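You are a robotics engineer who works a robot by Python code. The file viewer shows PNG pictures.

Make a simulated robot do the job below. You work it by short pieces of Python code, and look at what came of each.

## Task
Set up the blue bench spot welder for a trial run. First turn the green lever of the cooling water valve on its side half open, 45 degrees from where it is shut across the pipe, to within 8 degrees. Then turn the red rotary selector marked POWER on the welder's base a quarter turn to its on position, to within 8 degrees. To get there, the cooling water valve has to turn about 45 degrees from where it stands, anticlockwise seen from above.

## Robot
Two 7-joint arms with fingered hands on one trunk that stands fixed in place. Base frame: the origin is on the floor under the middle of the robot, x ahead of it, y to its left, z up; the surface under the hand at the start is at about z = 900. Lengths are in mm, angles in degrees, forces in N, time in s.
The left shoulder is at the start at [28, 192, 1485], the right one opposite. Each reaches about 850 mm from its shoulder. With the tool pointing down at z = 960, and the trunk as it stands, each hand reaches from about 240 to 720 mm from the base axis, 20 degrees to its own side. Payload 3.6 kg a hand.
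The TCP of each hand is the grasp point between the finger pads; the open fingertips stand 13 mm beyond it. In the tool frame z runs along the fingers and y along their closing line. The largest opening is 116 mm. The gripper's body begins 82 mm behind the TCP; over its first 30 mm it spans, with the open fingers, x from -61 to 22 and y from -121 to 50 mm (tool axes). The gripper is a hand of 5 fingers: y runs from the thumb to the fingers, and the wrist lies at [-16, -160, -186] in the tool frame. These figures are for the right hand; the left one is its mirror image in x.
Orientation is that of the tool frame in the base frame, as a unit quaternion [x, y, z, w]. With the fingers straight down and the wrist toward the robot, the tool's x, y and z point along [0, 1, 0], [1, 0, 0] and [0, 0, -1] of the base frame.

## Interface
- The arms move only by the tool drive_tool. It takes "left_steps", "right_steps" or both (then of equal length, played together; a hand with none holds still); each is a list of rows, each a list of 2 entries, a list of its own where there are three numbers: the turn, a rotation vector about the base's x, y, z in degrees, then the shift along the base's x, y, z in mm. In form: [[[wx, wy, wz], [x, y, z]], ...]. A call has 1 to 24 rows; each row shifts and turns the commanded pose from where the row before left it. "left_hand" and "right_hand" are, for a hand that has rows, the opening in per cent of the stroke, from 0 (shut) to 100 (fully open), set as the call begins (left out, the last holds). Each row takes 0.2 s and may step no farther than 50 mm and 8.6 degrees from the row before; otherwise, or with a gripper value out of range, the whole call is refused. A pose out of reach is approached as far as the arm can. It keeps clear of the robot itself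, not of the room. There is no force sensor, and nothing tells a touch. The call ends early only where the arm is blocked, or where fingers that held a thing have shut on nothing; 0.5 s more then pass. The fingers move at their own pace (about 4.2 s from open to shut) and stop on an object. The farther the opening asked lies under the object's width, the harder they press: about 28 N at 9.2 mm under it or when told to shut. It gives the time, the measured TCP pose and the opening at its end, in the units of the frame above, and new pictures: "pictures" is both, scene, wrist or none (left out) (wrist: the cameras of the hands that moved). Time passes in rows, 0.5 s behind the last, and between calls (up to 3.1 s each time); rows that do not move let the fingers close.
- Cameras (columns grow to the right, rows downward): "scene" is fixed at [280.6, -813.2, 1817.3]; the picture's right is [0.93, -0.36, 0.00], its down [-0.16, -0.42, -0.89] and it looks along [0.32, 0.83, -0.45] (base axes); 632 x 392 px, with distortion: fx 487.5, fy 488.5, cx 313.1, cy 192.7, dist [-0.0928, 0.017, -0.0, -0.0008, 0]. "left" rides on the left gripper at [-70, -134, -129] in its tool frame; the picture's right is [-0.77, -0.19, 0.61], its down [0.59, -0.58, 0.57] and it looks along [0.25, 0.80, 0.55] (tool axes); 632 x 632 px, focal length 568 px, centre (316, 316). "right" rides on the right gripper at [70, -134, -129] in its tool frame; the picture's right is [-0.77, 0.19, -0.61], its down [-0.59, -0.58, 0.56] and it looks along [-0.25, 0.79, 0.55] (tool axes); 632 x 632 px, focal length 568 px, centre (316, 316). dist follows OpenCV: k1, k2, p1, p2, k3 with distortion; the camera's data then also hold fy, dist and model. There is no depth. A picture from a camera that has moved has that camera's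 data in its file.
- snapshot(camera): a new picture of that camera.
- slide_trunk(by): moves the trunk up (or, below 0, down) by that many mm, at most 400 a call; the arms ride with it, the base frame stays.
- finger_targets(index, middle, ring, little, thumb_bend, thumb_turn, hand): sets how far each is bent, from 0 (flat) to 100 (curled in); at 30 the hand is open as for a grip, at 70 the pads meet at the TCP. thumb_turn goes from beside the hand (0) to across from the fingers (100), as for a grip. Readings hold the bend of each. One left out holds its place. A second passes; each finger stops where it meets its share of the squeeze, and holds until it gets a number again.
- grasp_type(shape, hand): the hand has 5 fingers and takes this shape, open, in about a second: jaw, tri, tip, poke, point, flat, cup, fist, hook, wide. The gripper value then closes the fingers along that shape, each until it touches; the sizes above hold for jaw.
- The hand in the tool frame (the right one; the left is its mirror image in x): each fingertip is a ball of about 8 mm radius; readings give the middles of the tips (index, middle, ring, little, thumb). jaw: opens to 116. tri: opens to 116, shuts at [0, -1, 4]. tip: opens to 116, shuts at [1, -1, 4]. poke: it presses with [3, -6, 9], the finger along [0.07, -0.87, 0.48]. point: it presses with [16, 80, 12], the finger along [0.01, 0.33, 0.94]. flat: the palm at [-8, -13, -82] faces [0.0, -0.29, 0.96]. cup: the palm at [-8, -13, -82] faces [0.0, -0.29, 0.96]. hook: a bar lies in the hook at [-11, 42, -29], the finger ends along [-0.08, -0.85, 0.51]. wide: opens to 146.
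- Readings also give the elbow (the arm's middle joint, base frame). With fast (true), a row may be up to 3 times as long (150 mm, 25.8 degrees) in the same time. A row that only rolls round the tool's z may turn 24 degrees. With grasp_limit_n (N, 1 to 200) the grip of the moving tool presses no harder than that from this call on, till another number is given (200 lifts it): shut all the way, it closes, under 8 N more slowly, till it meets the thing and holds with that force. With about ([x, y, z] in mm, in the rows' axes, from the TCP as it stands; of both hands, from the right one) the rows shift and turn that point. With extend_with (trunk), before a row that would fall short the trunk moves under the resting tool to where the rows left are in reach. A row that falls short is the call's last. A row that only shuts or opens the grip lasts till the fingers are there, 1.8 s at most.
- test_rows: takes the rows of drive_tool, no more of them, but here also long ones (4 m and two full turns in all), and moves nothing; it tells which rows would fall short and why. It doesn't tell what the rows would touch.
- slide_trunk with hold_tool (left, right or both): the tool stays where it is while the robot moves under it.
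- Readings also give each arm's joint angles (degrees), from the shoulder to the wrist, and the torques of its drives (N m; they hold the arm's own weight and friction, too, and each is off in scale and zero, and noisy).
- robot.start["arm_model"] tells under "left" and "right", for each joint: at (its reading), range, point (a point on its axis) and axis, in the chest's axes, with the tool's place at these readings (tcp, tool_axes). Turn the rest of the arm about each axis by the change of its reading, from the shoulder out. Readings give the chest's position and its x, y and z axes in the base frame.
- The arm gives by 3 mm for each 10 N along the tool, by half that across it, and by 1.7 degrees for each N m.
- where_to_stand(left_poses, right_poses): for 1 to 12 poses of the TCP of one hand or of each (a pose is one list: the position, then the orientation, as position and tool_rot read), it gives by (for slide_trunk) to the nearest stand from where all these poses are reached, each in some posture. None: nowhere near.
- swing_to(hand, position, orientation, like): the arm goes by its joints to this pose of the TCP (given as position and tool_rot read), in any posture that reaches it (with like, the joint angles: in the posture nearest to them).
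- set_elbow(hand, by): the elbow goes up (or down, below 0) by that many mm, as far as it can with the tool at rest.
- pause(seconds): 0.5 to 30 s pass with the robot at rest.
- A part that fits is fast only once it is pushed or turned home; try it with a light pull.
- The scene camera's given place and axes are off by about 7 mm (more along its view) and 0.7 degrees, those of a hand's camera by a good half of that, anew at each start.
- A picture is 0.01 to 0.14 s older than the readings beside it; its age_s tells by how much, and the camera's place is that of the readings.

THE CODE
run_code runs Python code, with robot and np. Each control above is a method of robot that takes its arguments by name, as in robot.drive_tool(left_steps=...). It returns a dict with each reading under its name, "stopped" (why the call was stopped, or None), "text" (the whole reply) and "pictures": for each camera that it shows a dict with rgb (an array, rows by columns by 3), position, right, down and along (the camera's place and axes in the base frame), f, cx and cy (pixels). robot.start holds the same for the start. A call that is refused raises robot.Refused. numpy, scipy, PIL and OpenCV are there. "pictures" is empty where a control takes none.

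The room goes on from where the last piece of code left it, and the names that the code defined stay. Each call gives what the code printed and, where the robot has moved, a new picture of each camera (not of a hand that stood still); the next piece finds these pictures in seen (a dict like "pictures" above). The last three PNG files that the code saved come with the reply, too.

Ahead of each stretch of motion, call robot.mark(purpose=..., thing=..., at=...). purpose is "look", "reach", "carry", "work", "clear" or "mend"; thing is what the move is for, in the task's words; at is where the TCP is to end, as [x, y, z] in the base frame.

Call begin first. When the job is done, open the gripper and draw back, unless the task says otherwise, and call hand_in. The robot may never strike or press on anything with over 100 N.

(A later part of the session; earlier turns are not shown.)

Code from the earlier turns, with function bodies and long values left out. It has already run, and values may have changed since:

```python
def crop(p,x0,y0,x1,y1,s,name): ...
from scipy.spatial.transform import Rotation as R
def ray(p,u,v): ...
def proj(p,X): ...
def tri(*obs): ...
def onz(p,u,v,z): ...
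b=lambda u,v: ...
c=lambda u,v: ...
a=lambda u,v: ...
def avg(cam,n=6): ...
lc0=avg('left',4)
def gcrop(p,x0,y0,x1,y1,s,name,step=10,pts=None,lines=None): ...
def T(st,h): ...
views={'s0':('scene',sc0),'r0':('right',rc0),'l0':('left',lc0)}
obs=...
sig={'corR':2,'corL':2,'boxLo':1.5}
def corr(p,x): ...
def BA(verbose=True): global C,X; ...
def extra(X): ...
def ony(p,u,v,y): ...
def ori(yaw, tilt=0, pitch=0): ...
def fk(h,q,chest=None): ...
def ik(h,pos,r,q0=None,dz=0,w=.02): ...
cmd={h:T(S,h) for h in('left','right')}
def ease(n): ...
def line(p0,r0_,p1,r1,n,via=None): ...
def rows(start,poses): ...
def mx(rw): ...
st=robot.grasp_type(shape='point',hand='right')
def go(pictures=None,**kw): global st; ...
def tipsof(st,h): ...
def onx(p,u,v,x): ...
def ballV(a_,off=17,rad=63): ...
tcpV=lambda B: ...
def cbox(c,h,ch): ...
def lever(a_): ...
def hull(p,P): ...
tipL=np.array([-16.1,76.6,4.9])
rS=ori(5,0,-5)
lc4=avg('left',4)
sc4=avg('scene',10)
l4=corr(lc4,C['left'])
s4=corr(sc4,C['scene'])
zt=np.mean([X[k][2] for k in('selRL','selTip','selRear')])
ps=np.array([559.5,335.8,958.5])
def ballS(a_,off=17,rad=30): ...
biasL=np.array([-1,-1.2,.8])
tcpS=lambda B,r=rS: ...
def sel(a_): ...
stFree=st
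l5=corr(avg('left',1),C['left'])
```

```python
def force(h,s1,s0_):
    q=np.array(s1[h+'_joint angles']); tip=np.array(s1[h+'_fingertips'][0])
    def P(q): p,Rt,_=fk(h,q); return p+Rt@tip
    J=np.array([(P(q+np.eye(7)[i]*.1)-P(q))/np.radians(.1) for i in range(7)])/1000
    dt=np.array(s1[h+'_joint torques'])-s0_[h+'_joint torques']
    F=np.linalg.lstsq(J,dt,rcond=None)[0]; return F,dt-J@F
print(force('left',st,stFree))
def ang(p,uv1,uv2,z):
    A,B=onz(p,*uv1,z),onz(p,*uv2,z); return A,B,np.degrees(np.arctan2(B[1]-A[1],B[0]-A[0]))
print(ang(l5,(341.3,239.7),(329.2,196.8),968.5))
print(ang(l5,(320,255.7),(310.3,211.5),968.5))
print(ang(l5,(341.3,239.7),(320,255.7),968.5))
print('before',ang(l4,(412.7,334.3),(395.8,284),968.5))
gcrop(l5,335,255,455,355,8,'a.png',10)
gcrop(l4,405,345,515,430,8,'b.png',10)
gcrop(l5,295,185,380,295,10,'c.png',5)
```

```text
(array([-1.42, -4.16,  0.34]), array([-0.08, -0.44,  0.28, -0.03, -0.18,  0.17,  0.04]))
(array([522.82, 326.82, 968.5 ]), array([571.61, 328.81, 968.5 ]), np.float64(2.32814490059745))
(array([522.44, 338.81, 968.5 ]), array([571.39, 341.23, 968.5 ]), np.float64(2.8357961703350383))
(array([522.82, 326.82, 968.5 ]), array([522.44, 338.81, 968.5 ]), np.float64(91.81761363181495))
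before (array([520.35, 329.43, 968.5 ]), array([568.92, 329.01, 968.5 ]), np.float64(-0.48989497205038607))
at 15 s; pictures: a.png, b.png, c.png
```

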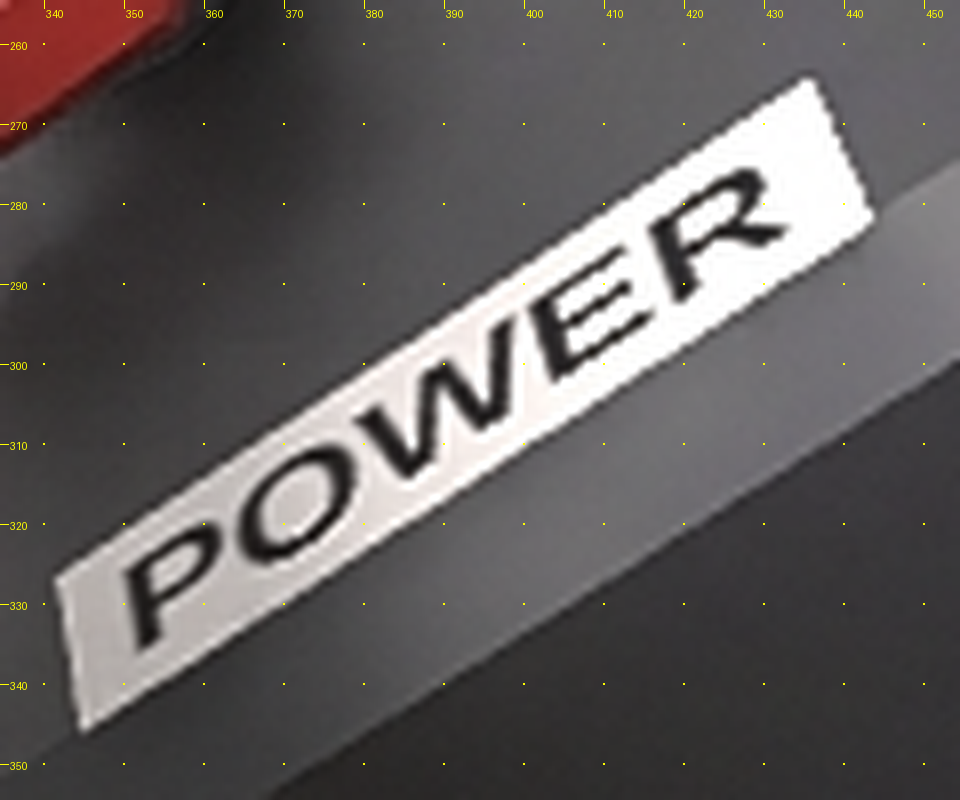

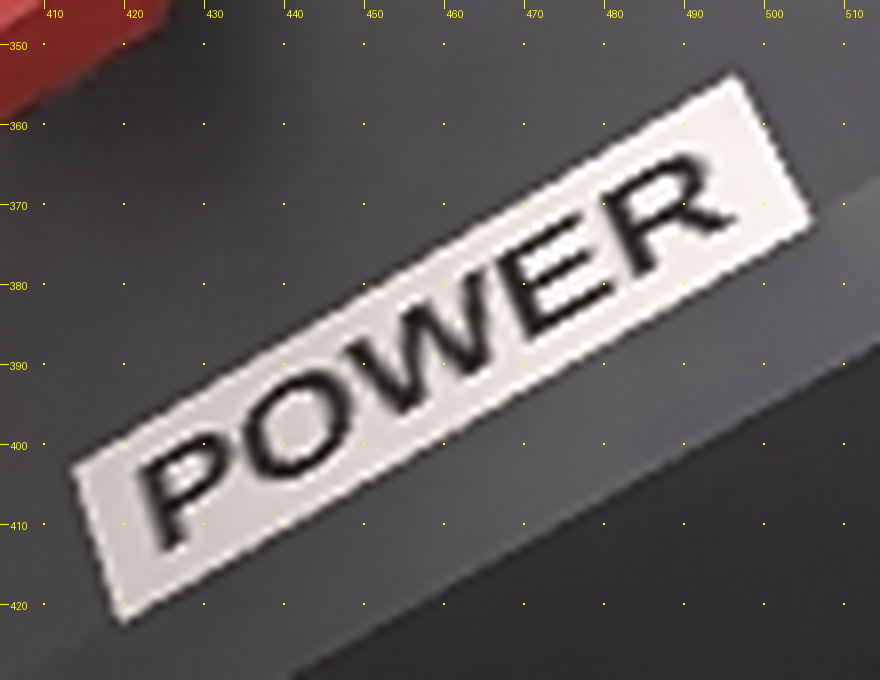

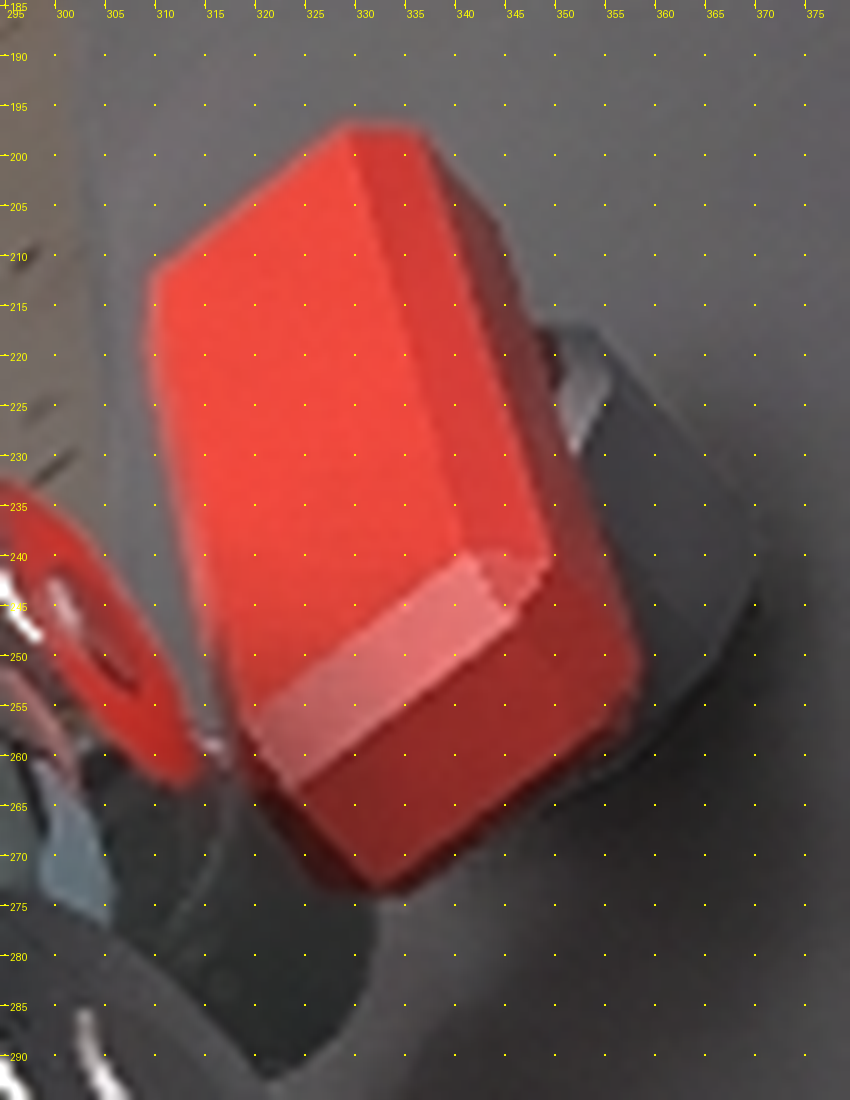

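```python
lc5=seen['left']; st5=st
for a1,a2 in[((341.2,326.8),(413.2,403)),((344.5,346.2),(419.2,422.8)),((436,263.5),(496.5,353.3)),((444,281.8),(506.5,372.5))]: print(tri((l5,*a1),(l4,*a2)))
ps=np.array([559.5,335.3,960])
robot.mark(purpose='work',thing='red rotary selector marked POWER',at=tcpS(ballS(30)).tolist())
go(left=[(tcpS(ballS(a_)),rS) for a_ in(23,30)])
l6=corr(avg('left',1),C['left'])
print(force('left',st,stFree))
gcrop(l6,250,170,410,330,6,'a.png',10,pts=tipsof(st,'left')[:1],lines=[hull(l6,sel(17))])
```

```text
(array([505.3 , 349.8 , 941.87]), array([0.7, 0.7]))
(array([490.63, 349.55, 942.25]), array([0.81, 0.81]))
(array([503.72, 299.39, 943.1 ]), array([0.74, 0.74]))
(array([488.65, 299.37, 943.68]), array([0.72, 0.72]))
left pos [447.4 348.1 957. ] err [-0.77  2.53 -0.41] [-0.07 -0.04  0.43] index [524.77 340.8  958.92] [-14.6, 76.2, 4.8]
  q [-10.1, 24.6, -0.1, 90.9, 19.9, -28.1, 6.1] tau [6.16, 3.17, 1.63, 8.3, 0.38, 1.65, 0.15]
stopped None t 16.2
(array([-1.08, -5.49,  0.24]), array([-0.13, -0.63,  0.39, -0.08, -0.19,  0.33, -0.02]))
at 16 s; pictures: scene, left, a.png
```

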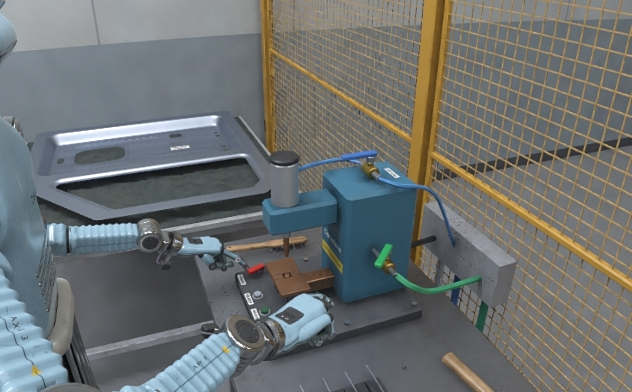

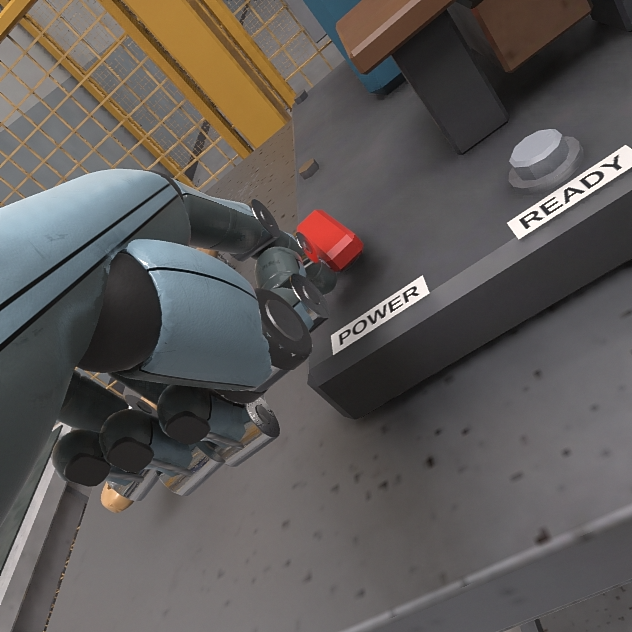

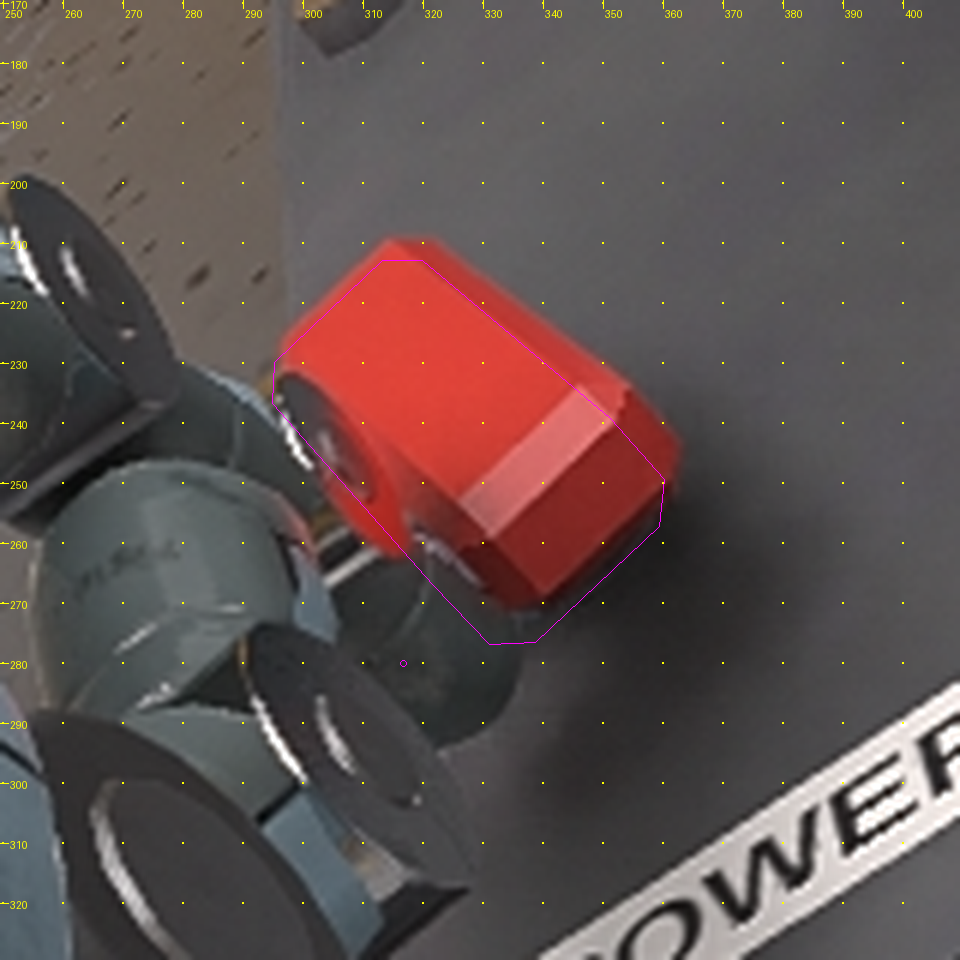

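```python
ps=np.array([559.5,335.0,962])
A=[35,43,51,59,67,75,83,90,95,98]
rads=np.linspace(29.5,28,len(A))
robot.mark(purpose='work',thing='red rotary selector marked POWER',at=tcpS(ballS(98,17,28)).tolist())
go(left=[(tcpS(ballS(a_,17,rd)),rS) for a_,rd in zip(A,rads)])
l7=corr(avg('left',1),C['left']); s7=corr(avg('scene',8),C['scene'])
print(force('left',st,stFree))
gcrop(l7,230,150,410,330,6,'a.png',10,pts=tipsof(st,'left')[:1],lines=[hull(l7,sel(90)+[0,-.7,2])])
gcrop(s7,235,252,285,292,20,'b.png',5,lines=[hull(s7,sel(90))])
```

```text
left pos [465.2 315.6 958.9] err [-4.52  0.14 -0.51] [-0.15  0.21  0.02] index [542.4  306.03 960.18] [-16.3, 75.9, 5.1]
  q [-7.1, 19.9, -0.3, 90.9, 14.7, -31.2, 6.7] tau [10.7, 4.08, 2.36, 8.73, 0.1, 2.79, 0.29]
stopped None t 18.7
(array([10.08, -3.7 , -2.68]), array([-0.07, -0.06, -0.06, -0.05, -0.31,  0.34, -0.04]))
at 19 s; pictures: scene, left, a.png, b.png
```

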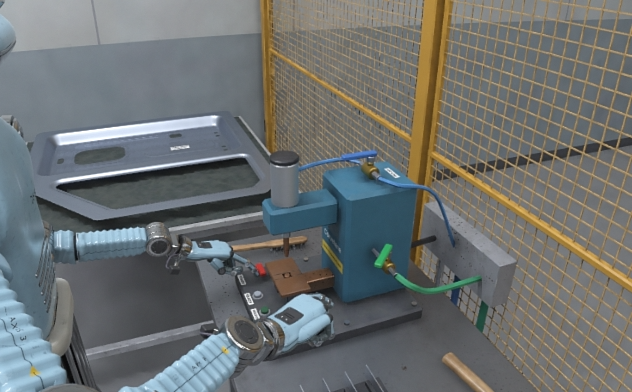

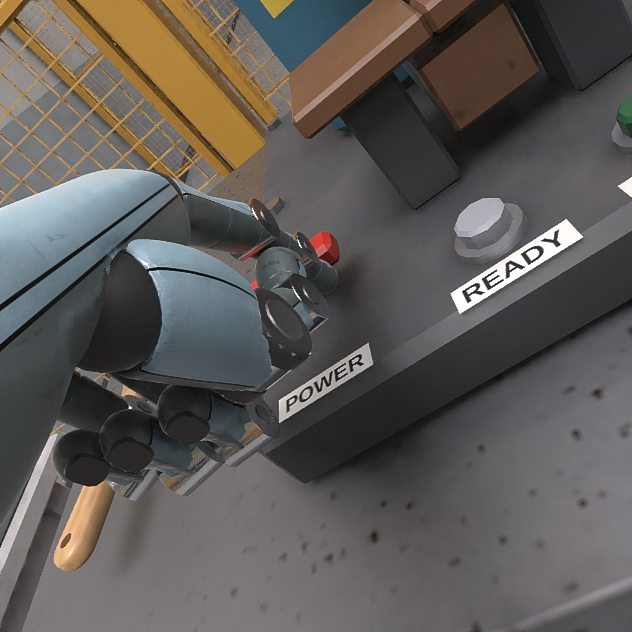

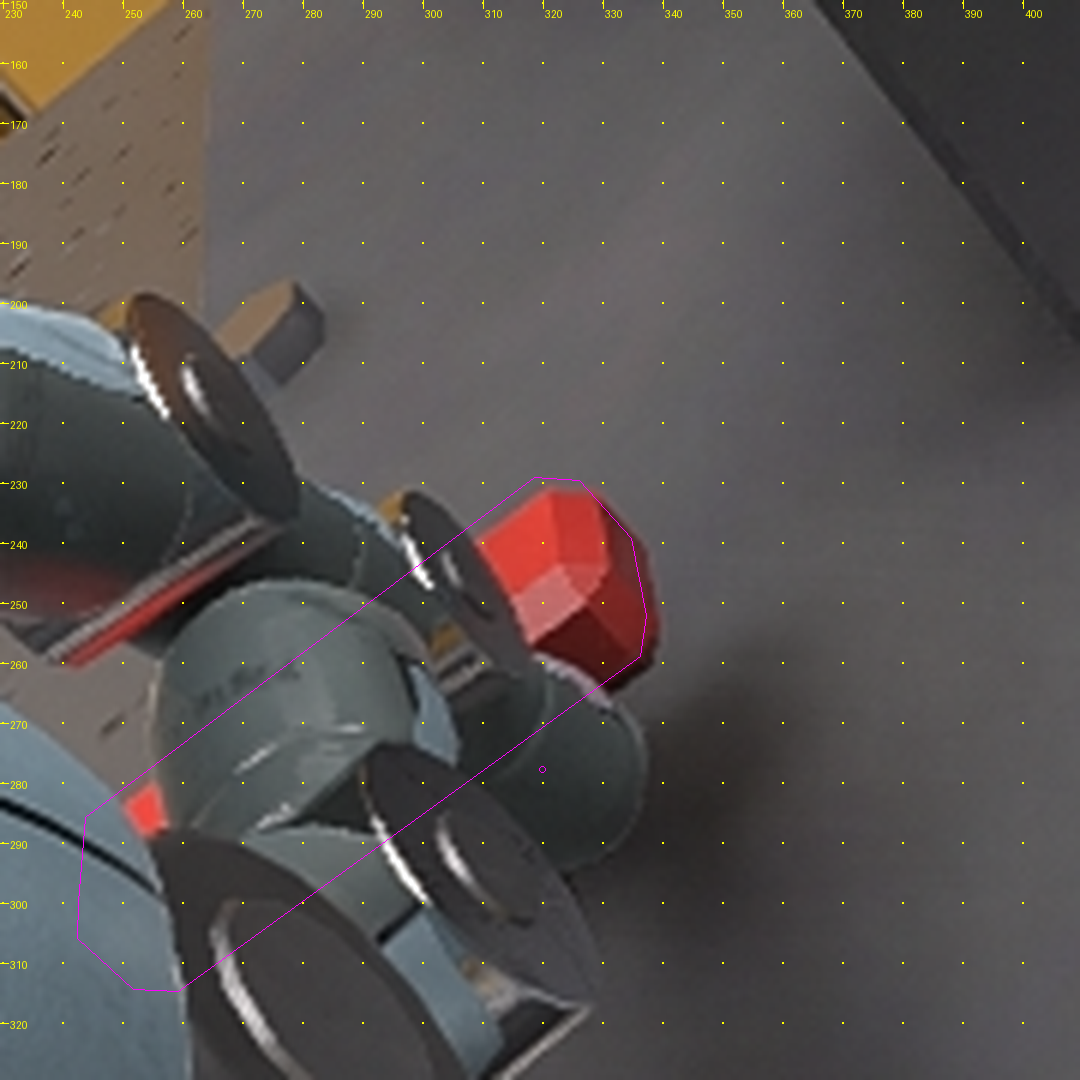

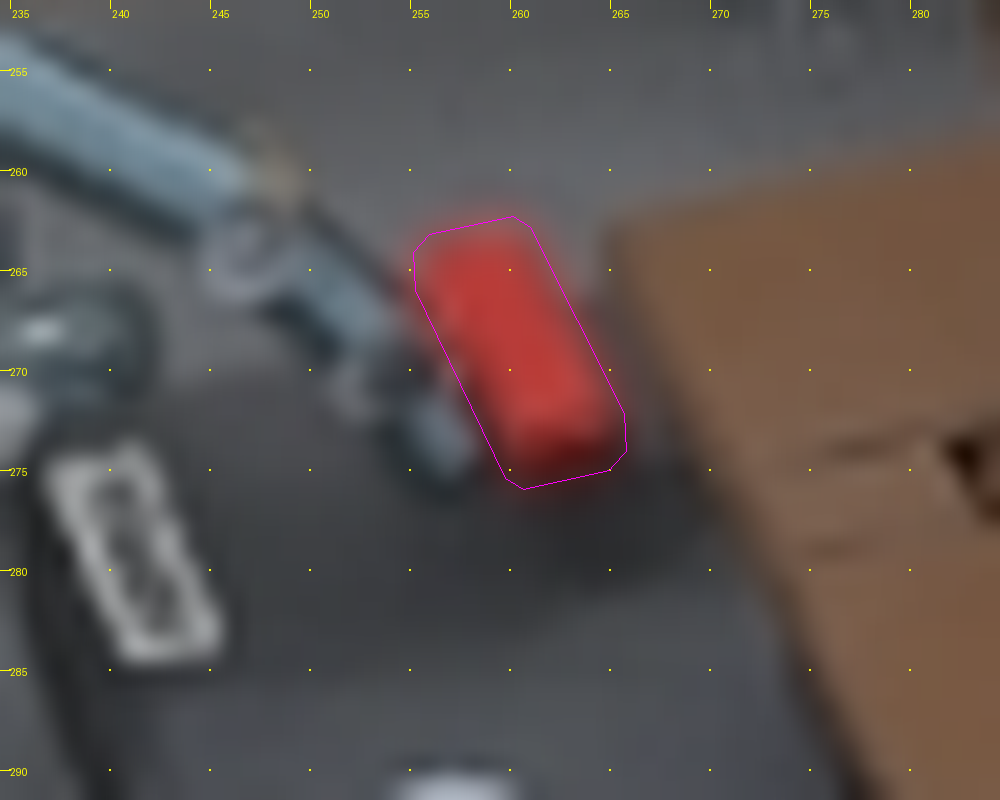

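```python
print(ang(l7,(320.7,231.3),(252,281.8),969))
print('label',ang(l7,(367.5,343.5),(279,399.5),941))
```

```text
(array([563.63, 296.53, 969.  ]), array([564.93, 340.8 , 969.  ]), np.float64(88.31687810503341))
label (array([505.74, 299.02, 941.  ]), array([506.74, 348.07, 941.  ]), np.float64(88.83261282382642))
at 19 s; pictures: none, as the robot has not moved
```

```python
pL=cmd['left'][0]; endL=pL+[-65,40,120]
robot.mark(purpose='clear',thing='red rotary selector marked POWER',at=endL.tolist())
go(left=line(*cmd['left'],endL,rS,7,via=pL+[-45,0,15]))
l8=corr(avg('left',1),C['left']); s8=corr(avg('scene',8),C['scene']); r8=corr(avg('right',1),C['right'])
gcrop(l8,380,250,632,470,4,'a.png',20,lines=[hull(l8,sel(90))])
gcrop(r8,195,135,335,265,7,'b.png',10,lines=[hull(r8,lever(45))])
gcrop(s8,220,135,430,365,5,'c.png',0,lines=[hull(s8,sel(90)),hull(s8,lever(45))])
```

```text
left pos [ 402.4  353.1 1078.8] err [-2.32 -2.36 -0.61] [-0.2  -0.2  -0.22] index [ 479.98  343.74 1081.99] [-15.8, 76.5, 3.8]
  q [-19.8, 30.3, 8.3, 118.8, 25.2, -47.0, 9.5] tau [3.87, 5.66, 4.41, 6.69, -0.13, 1.41, 0.27]
stopped None t 20.4
at 20 s; pictures: scene, left, a.png, b.png, c.png
```

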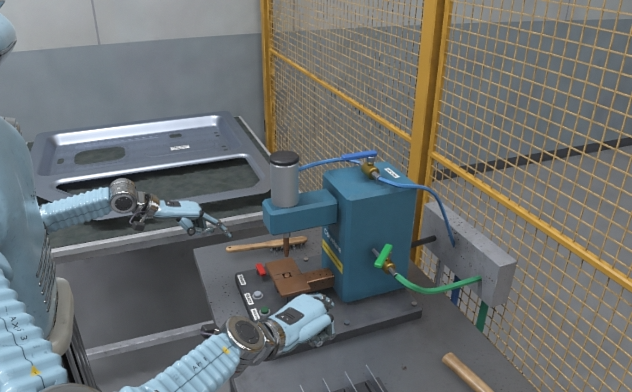

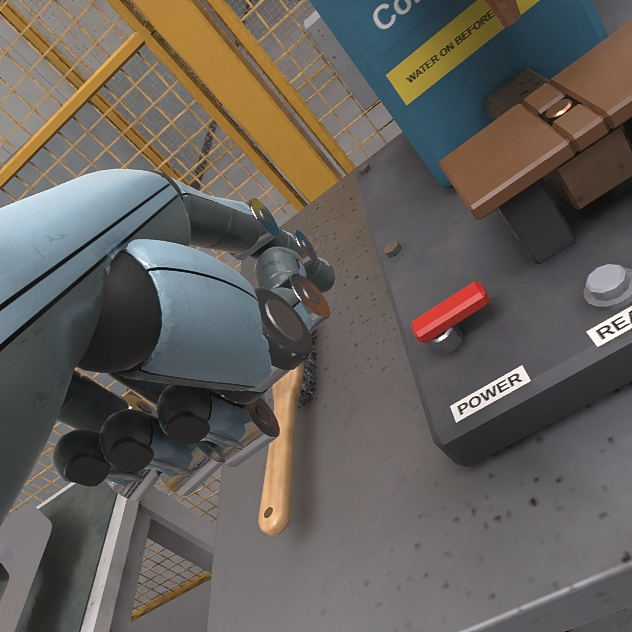

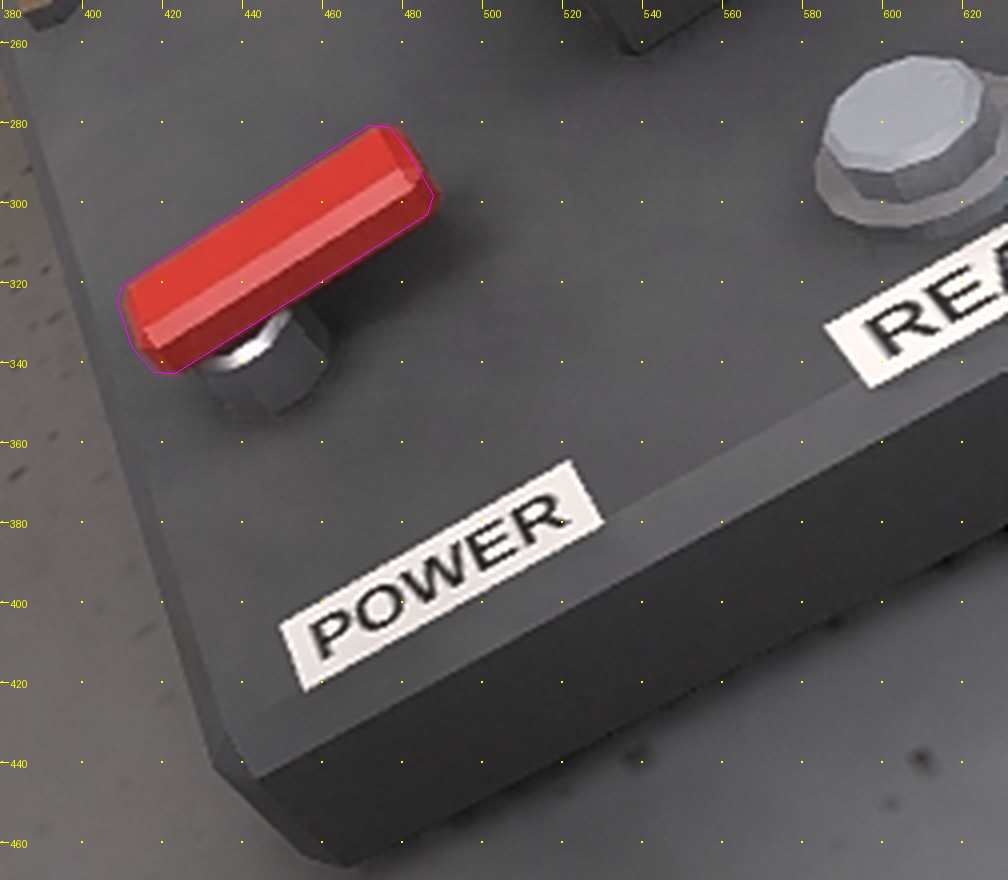

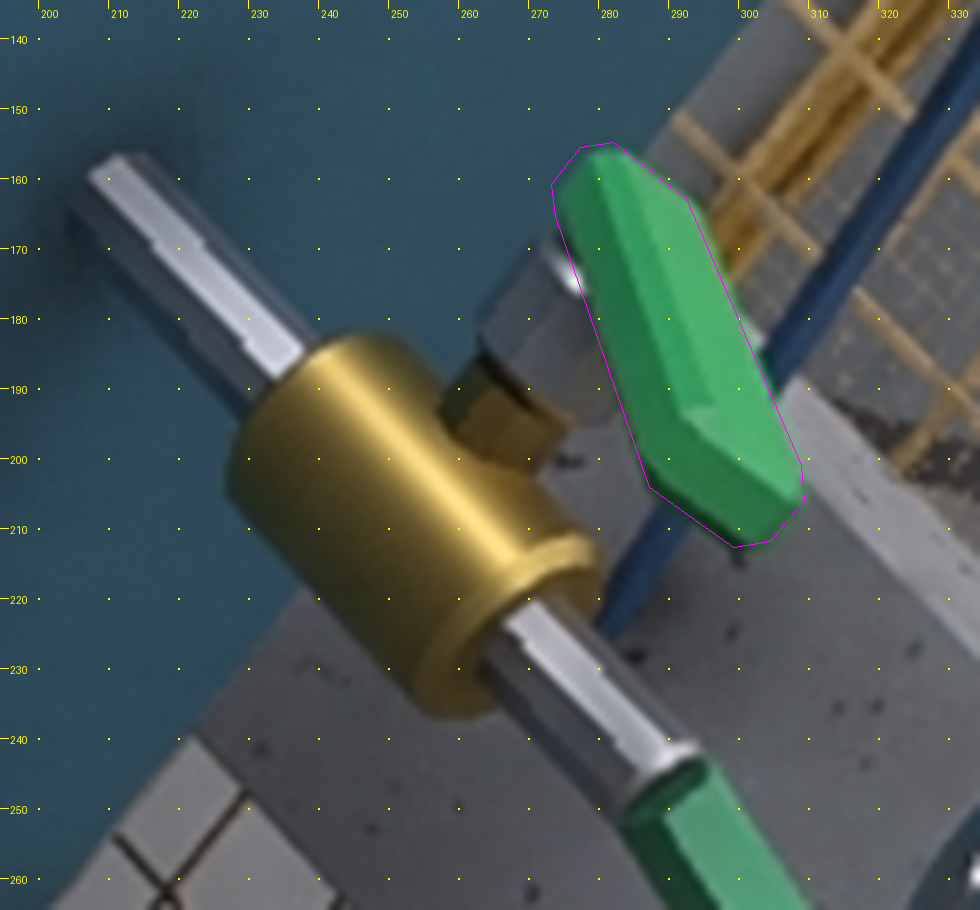

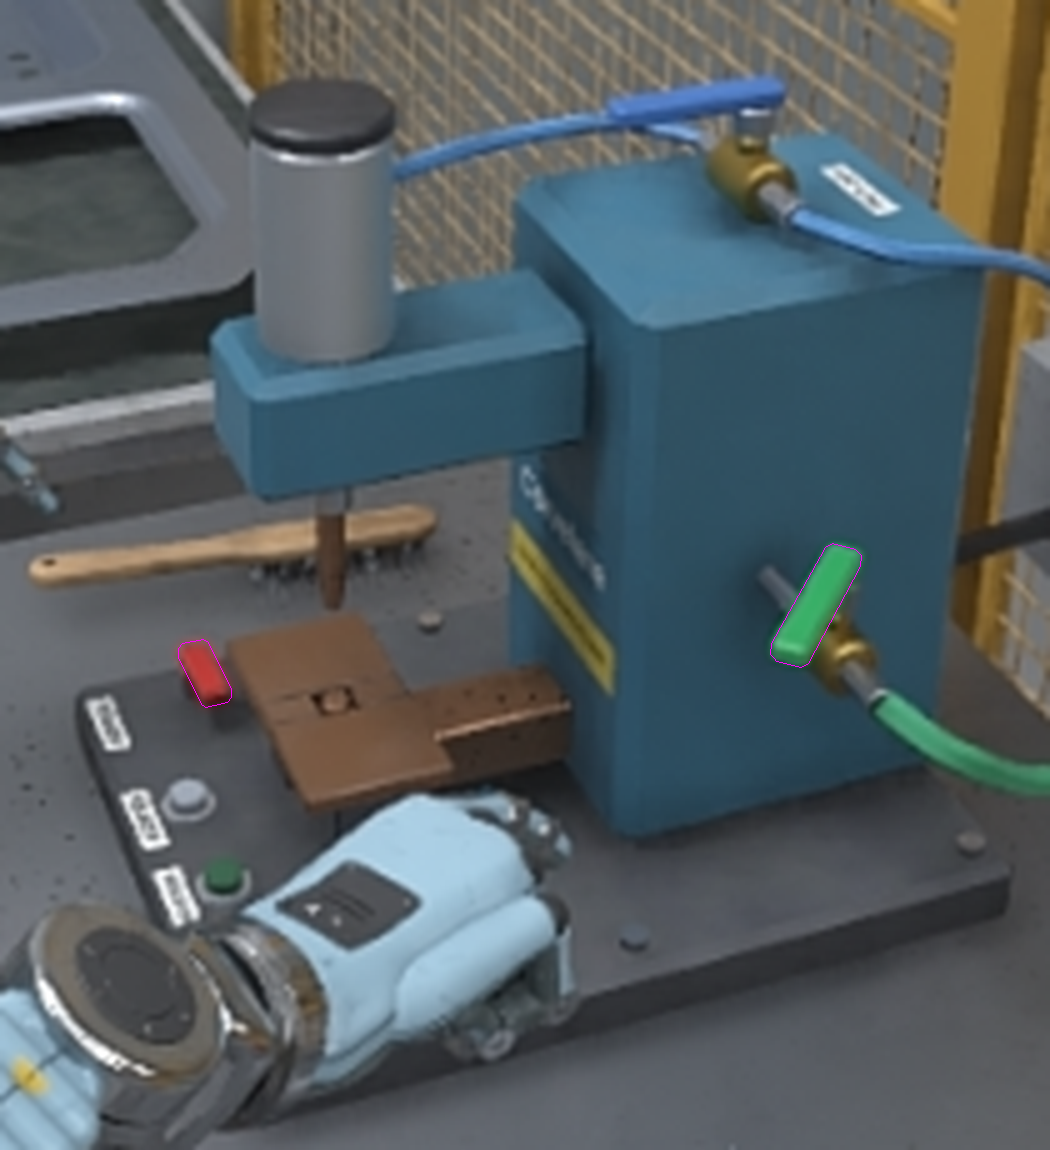

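Request:
hand_in()

```text
Handed in.
```

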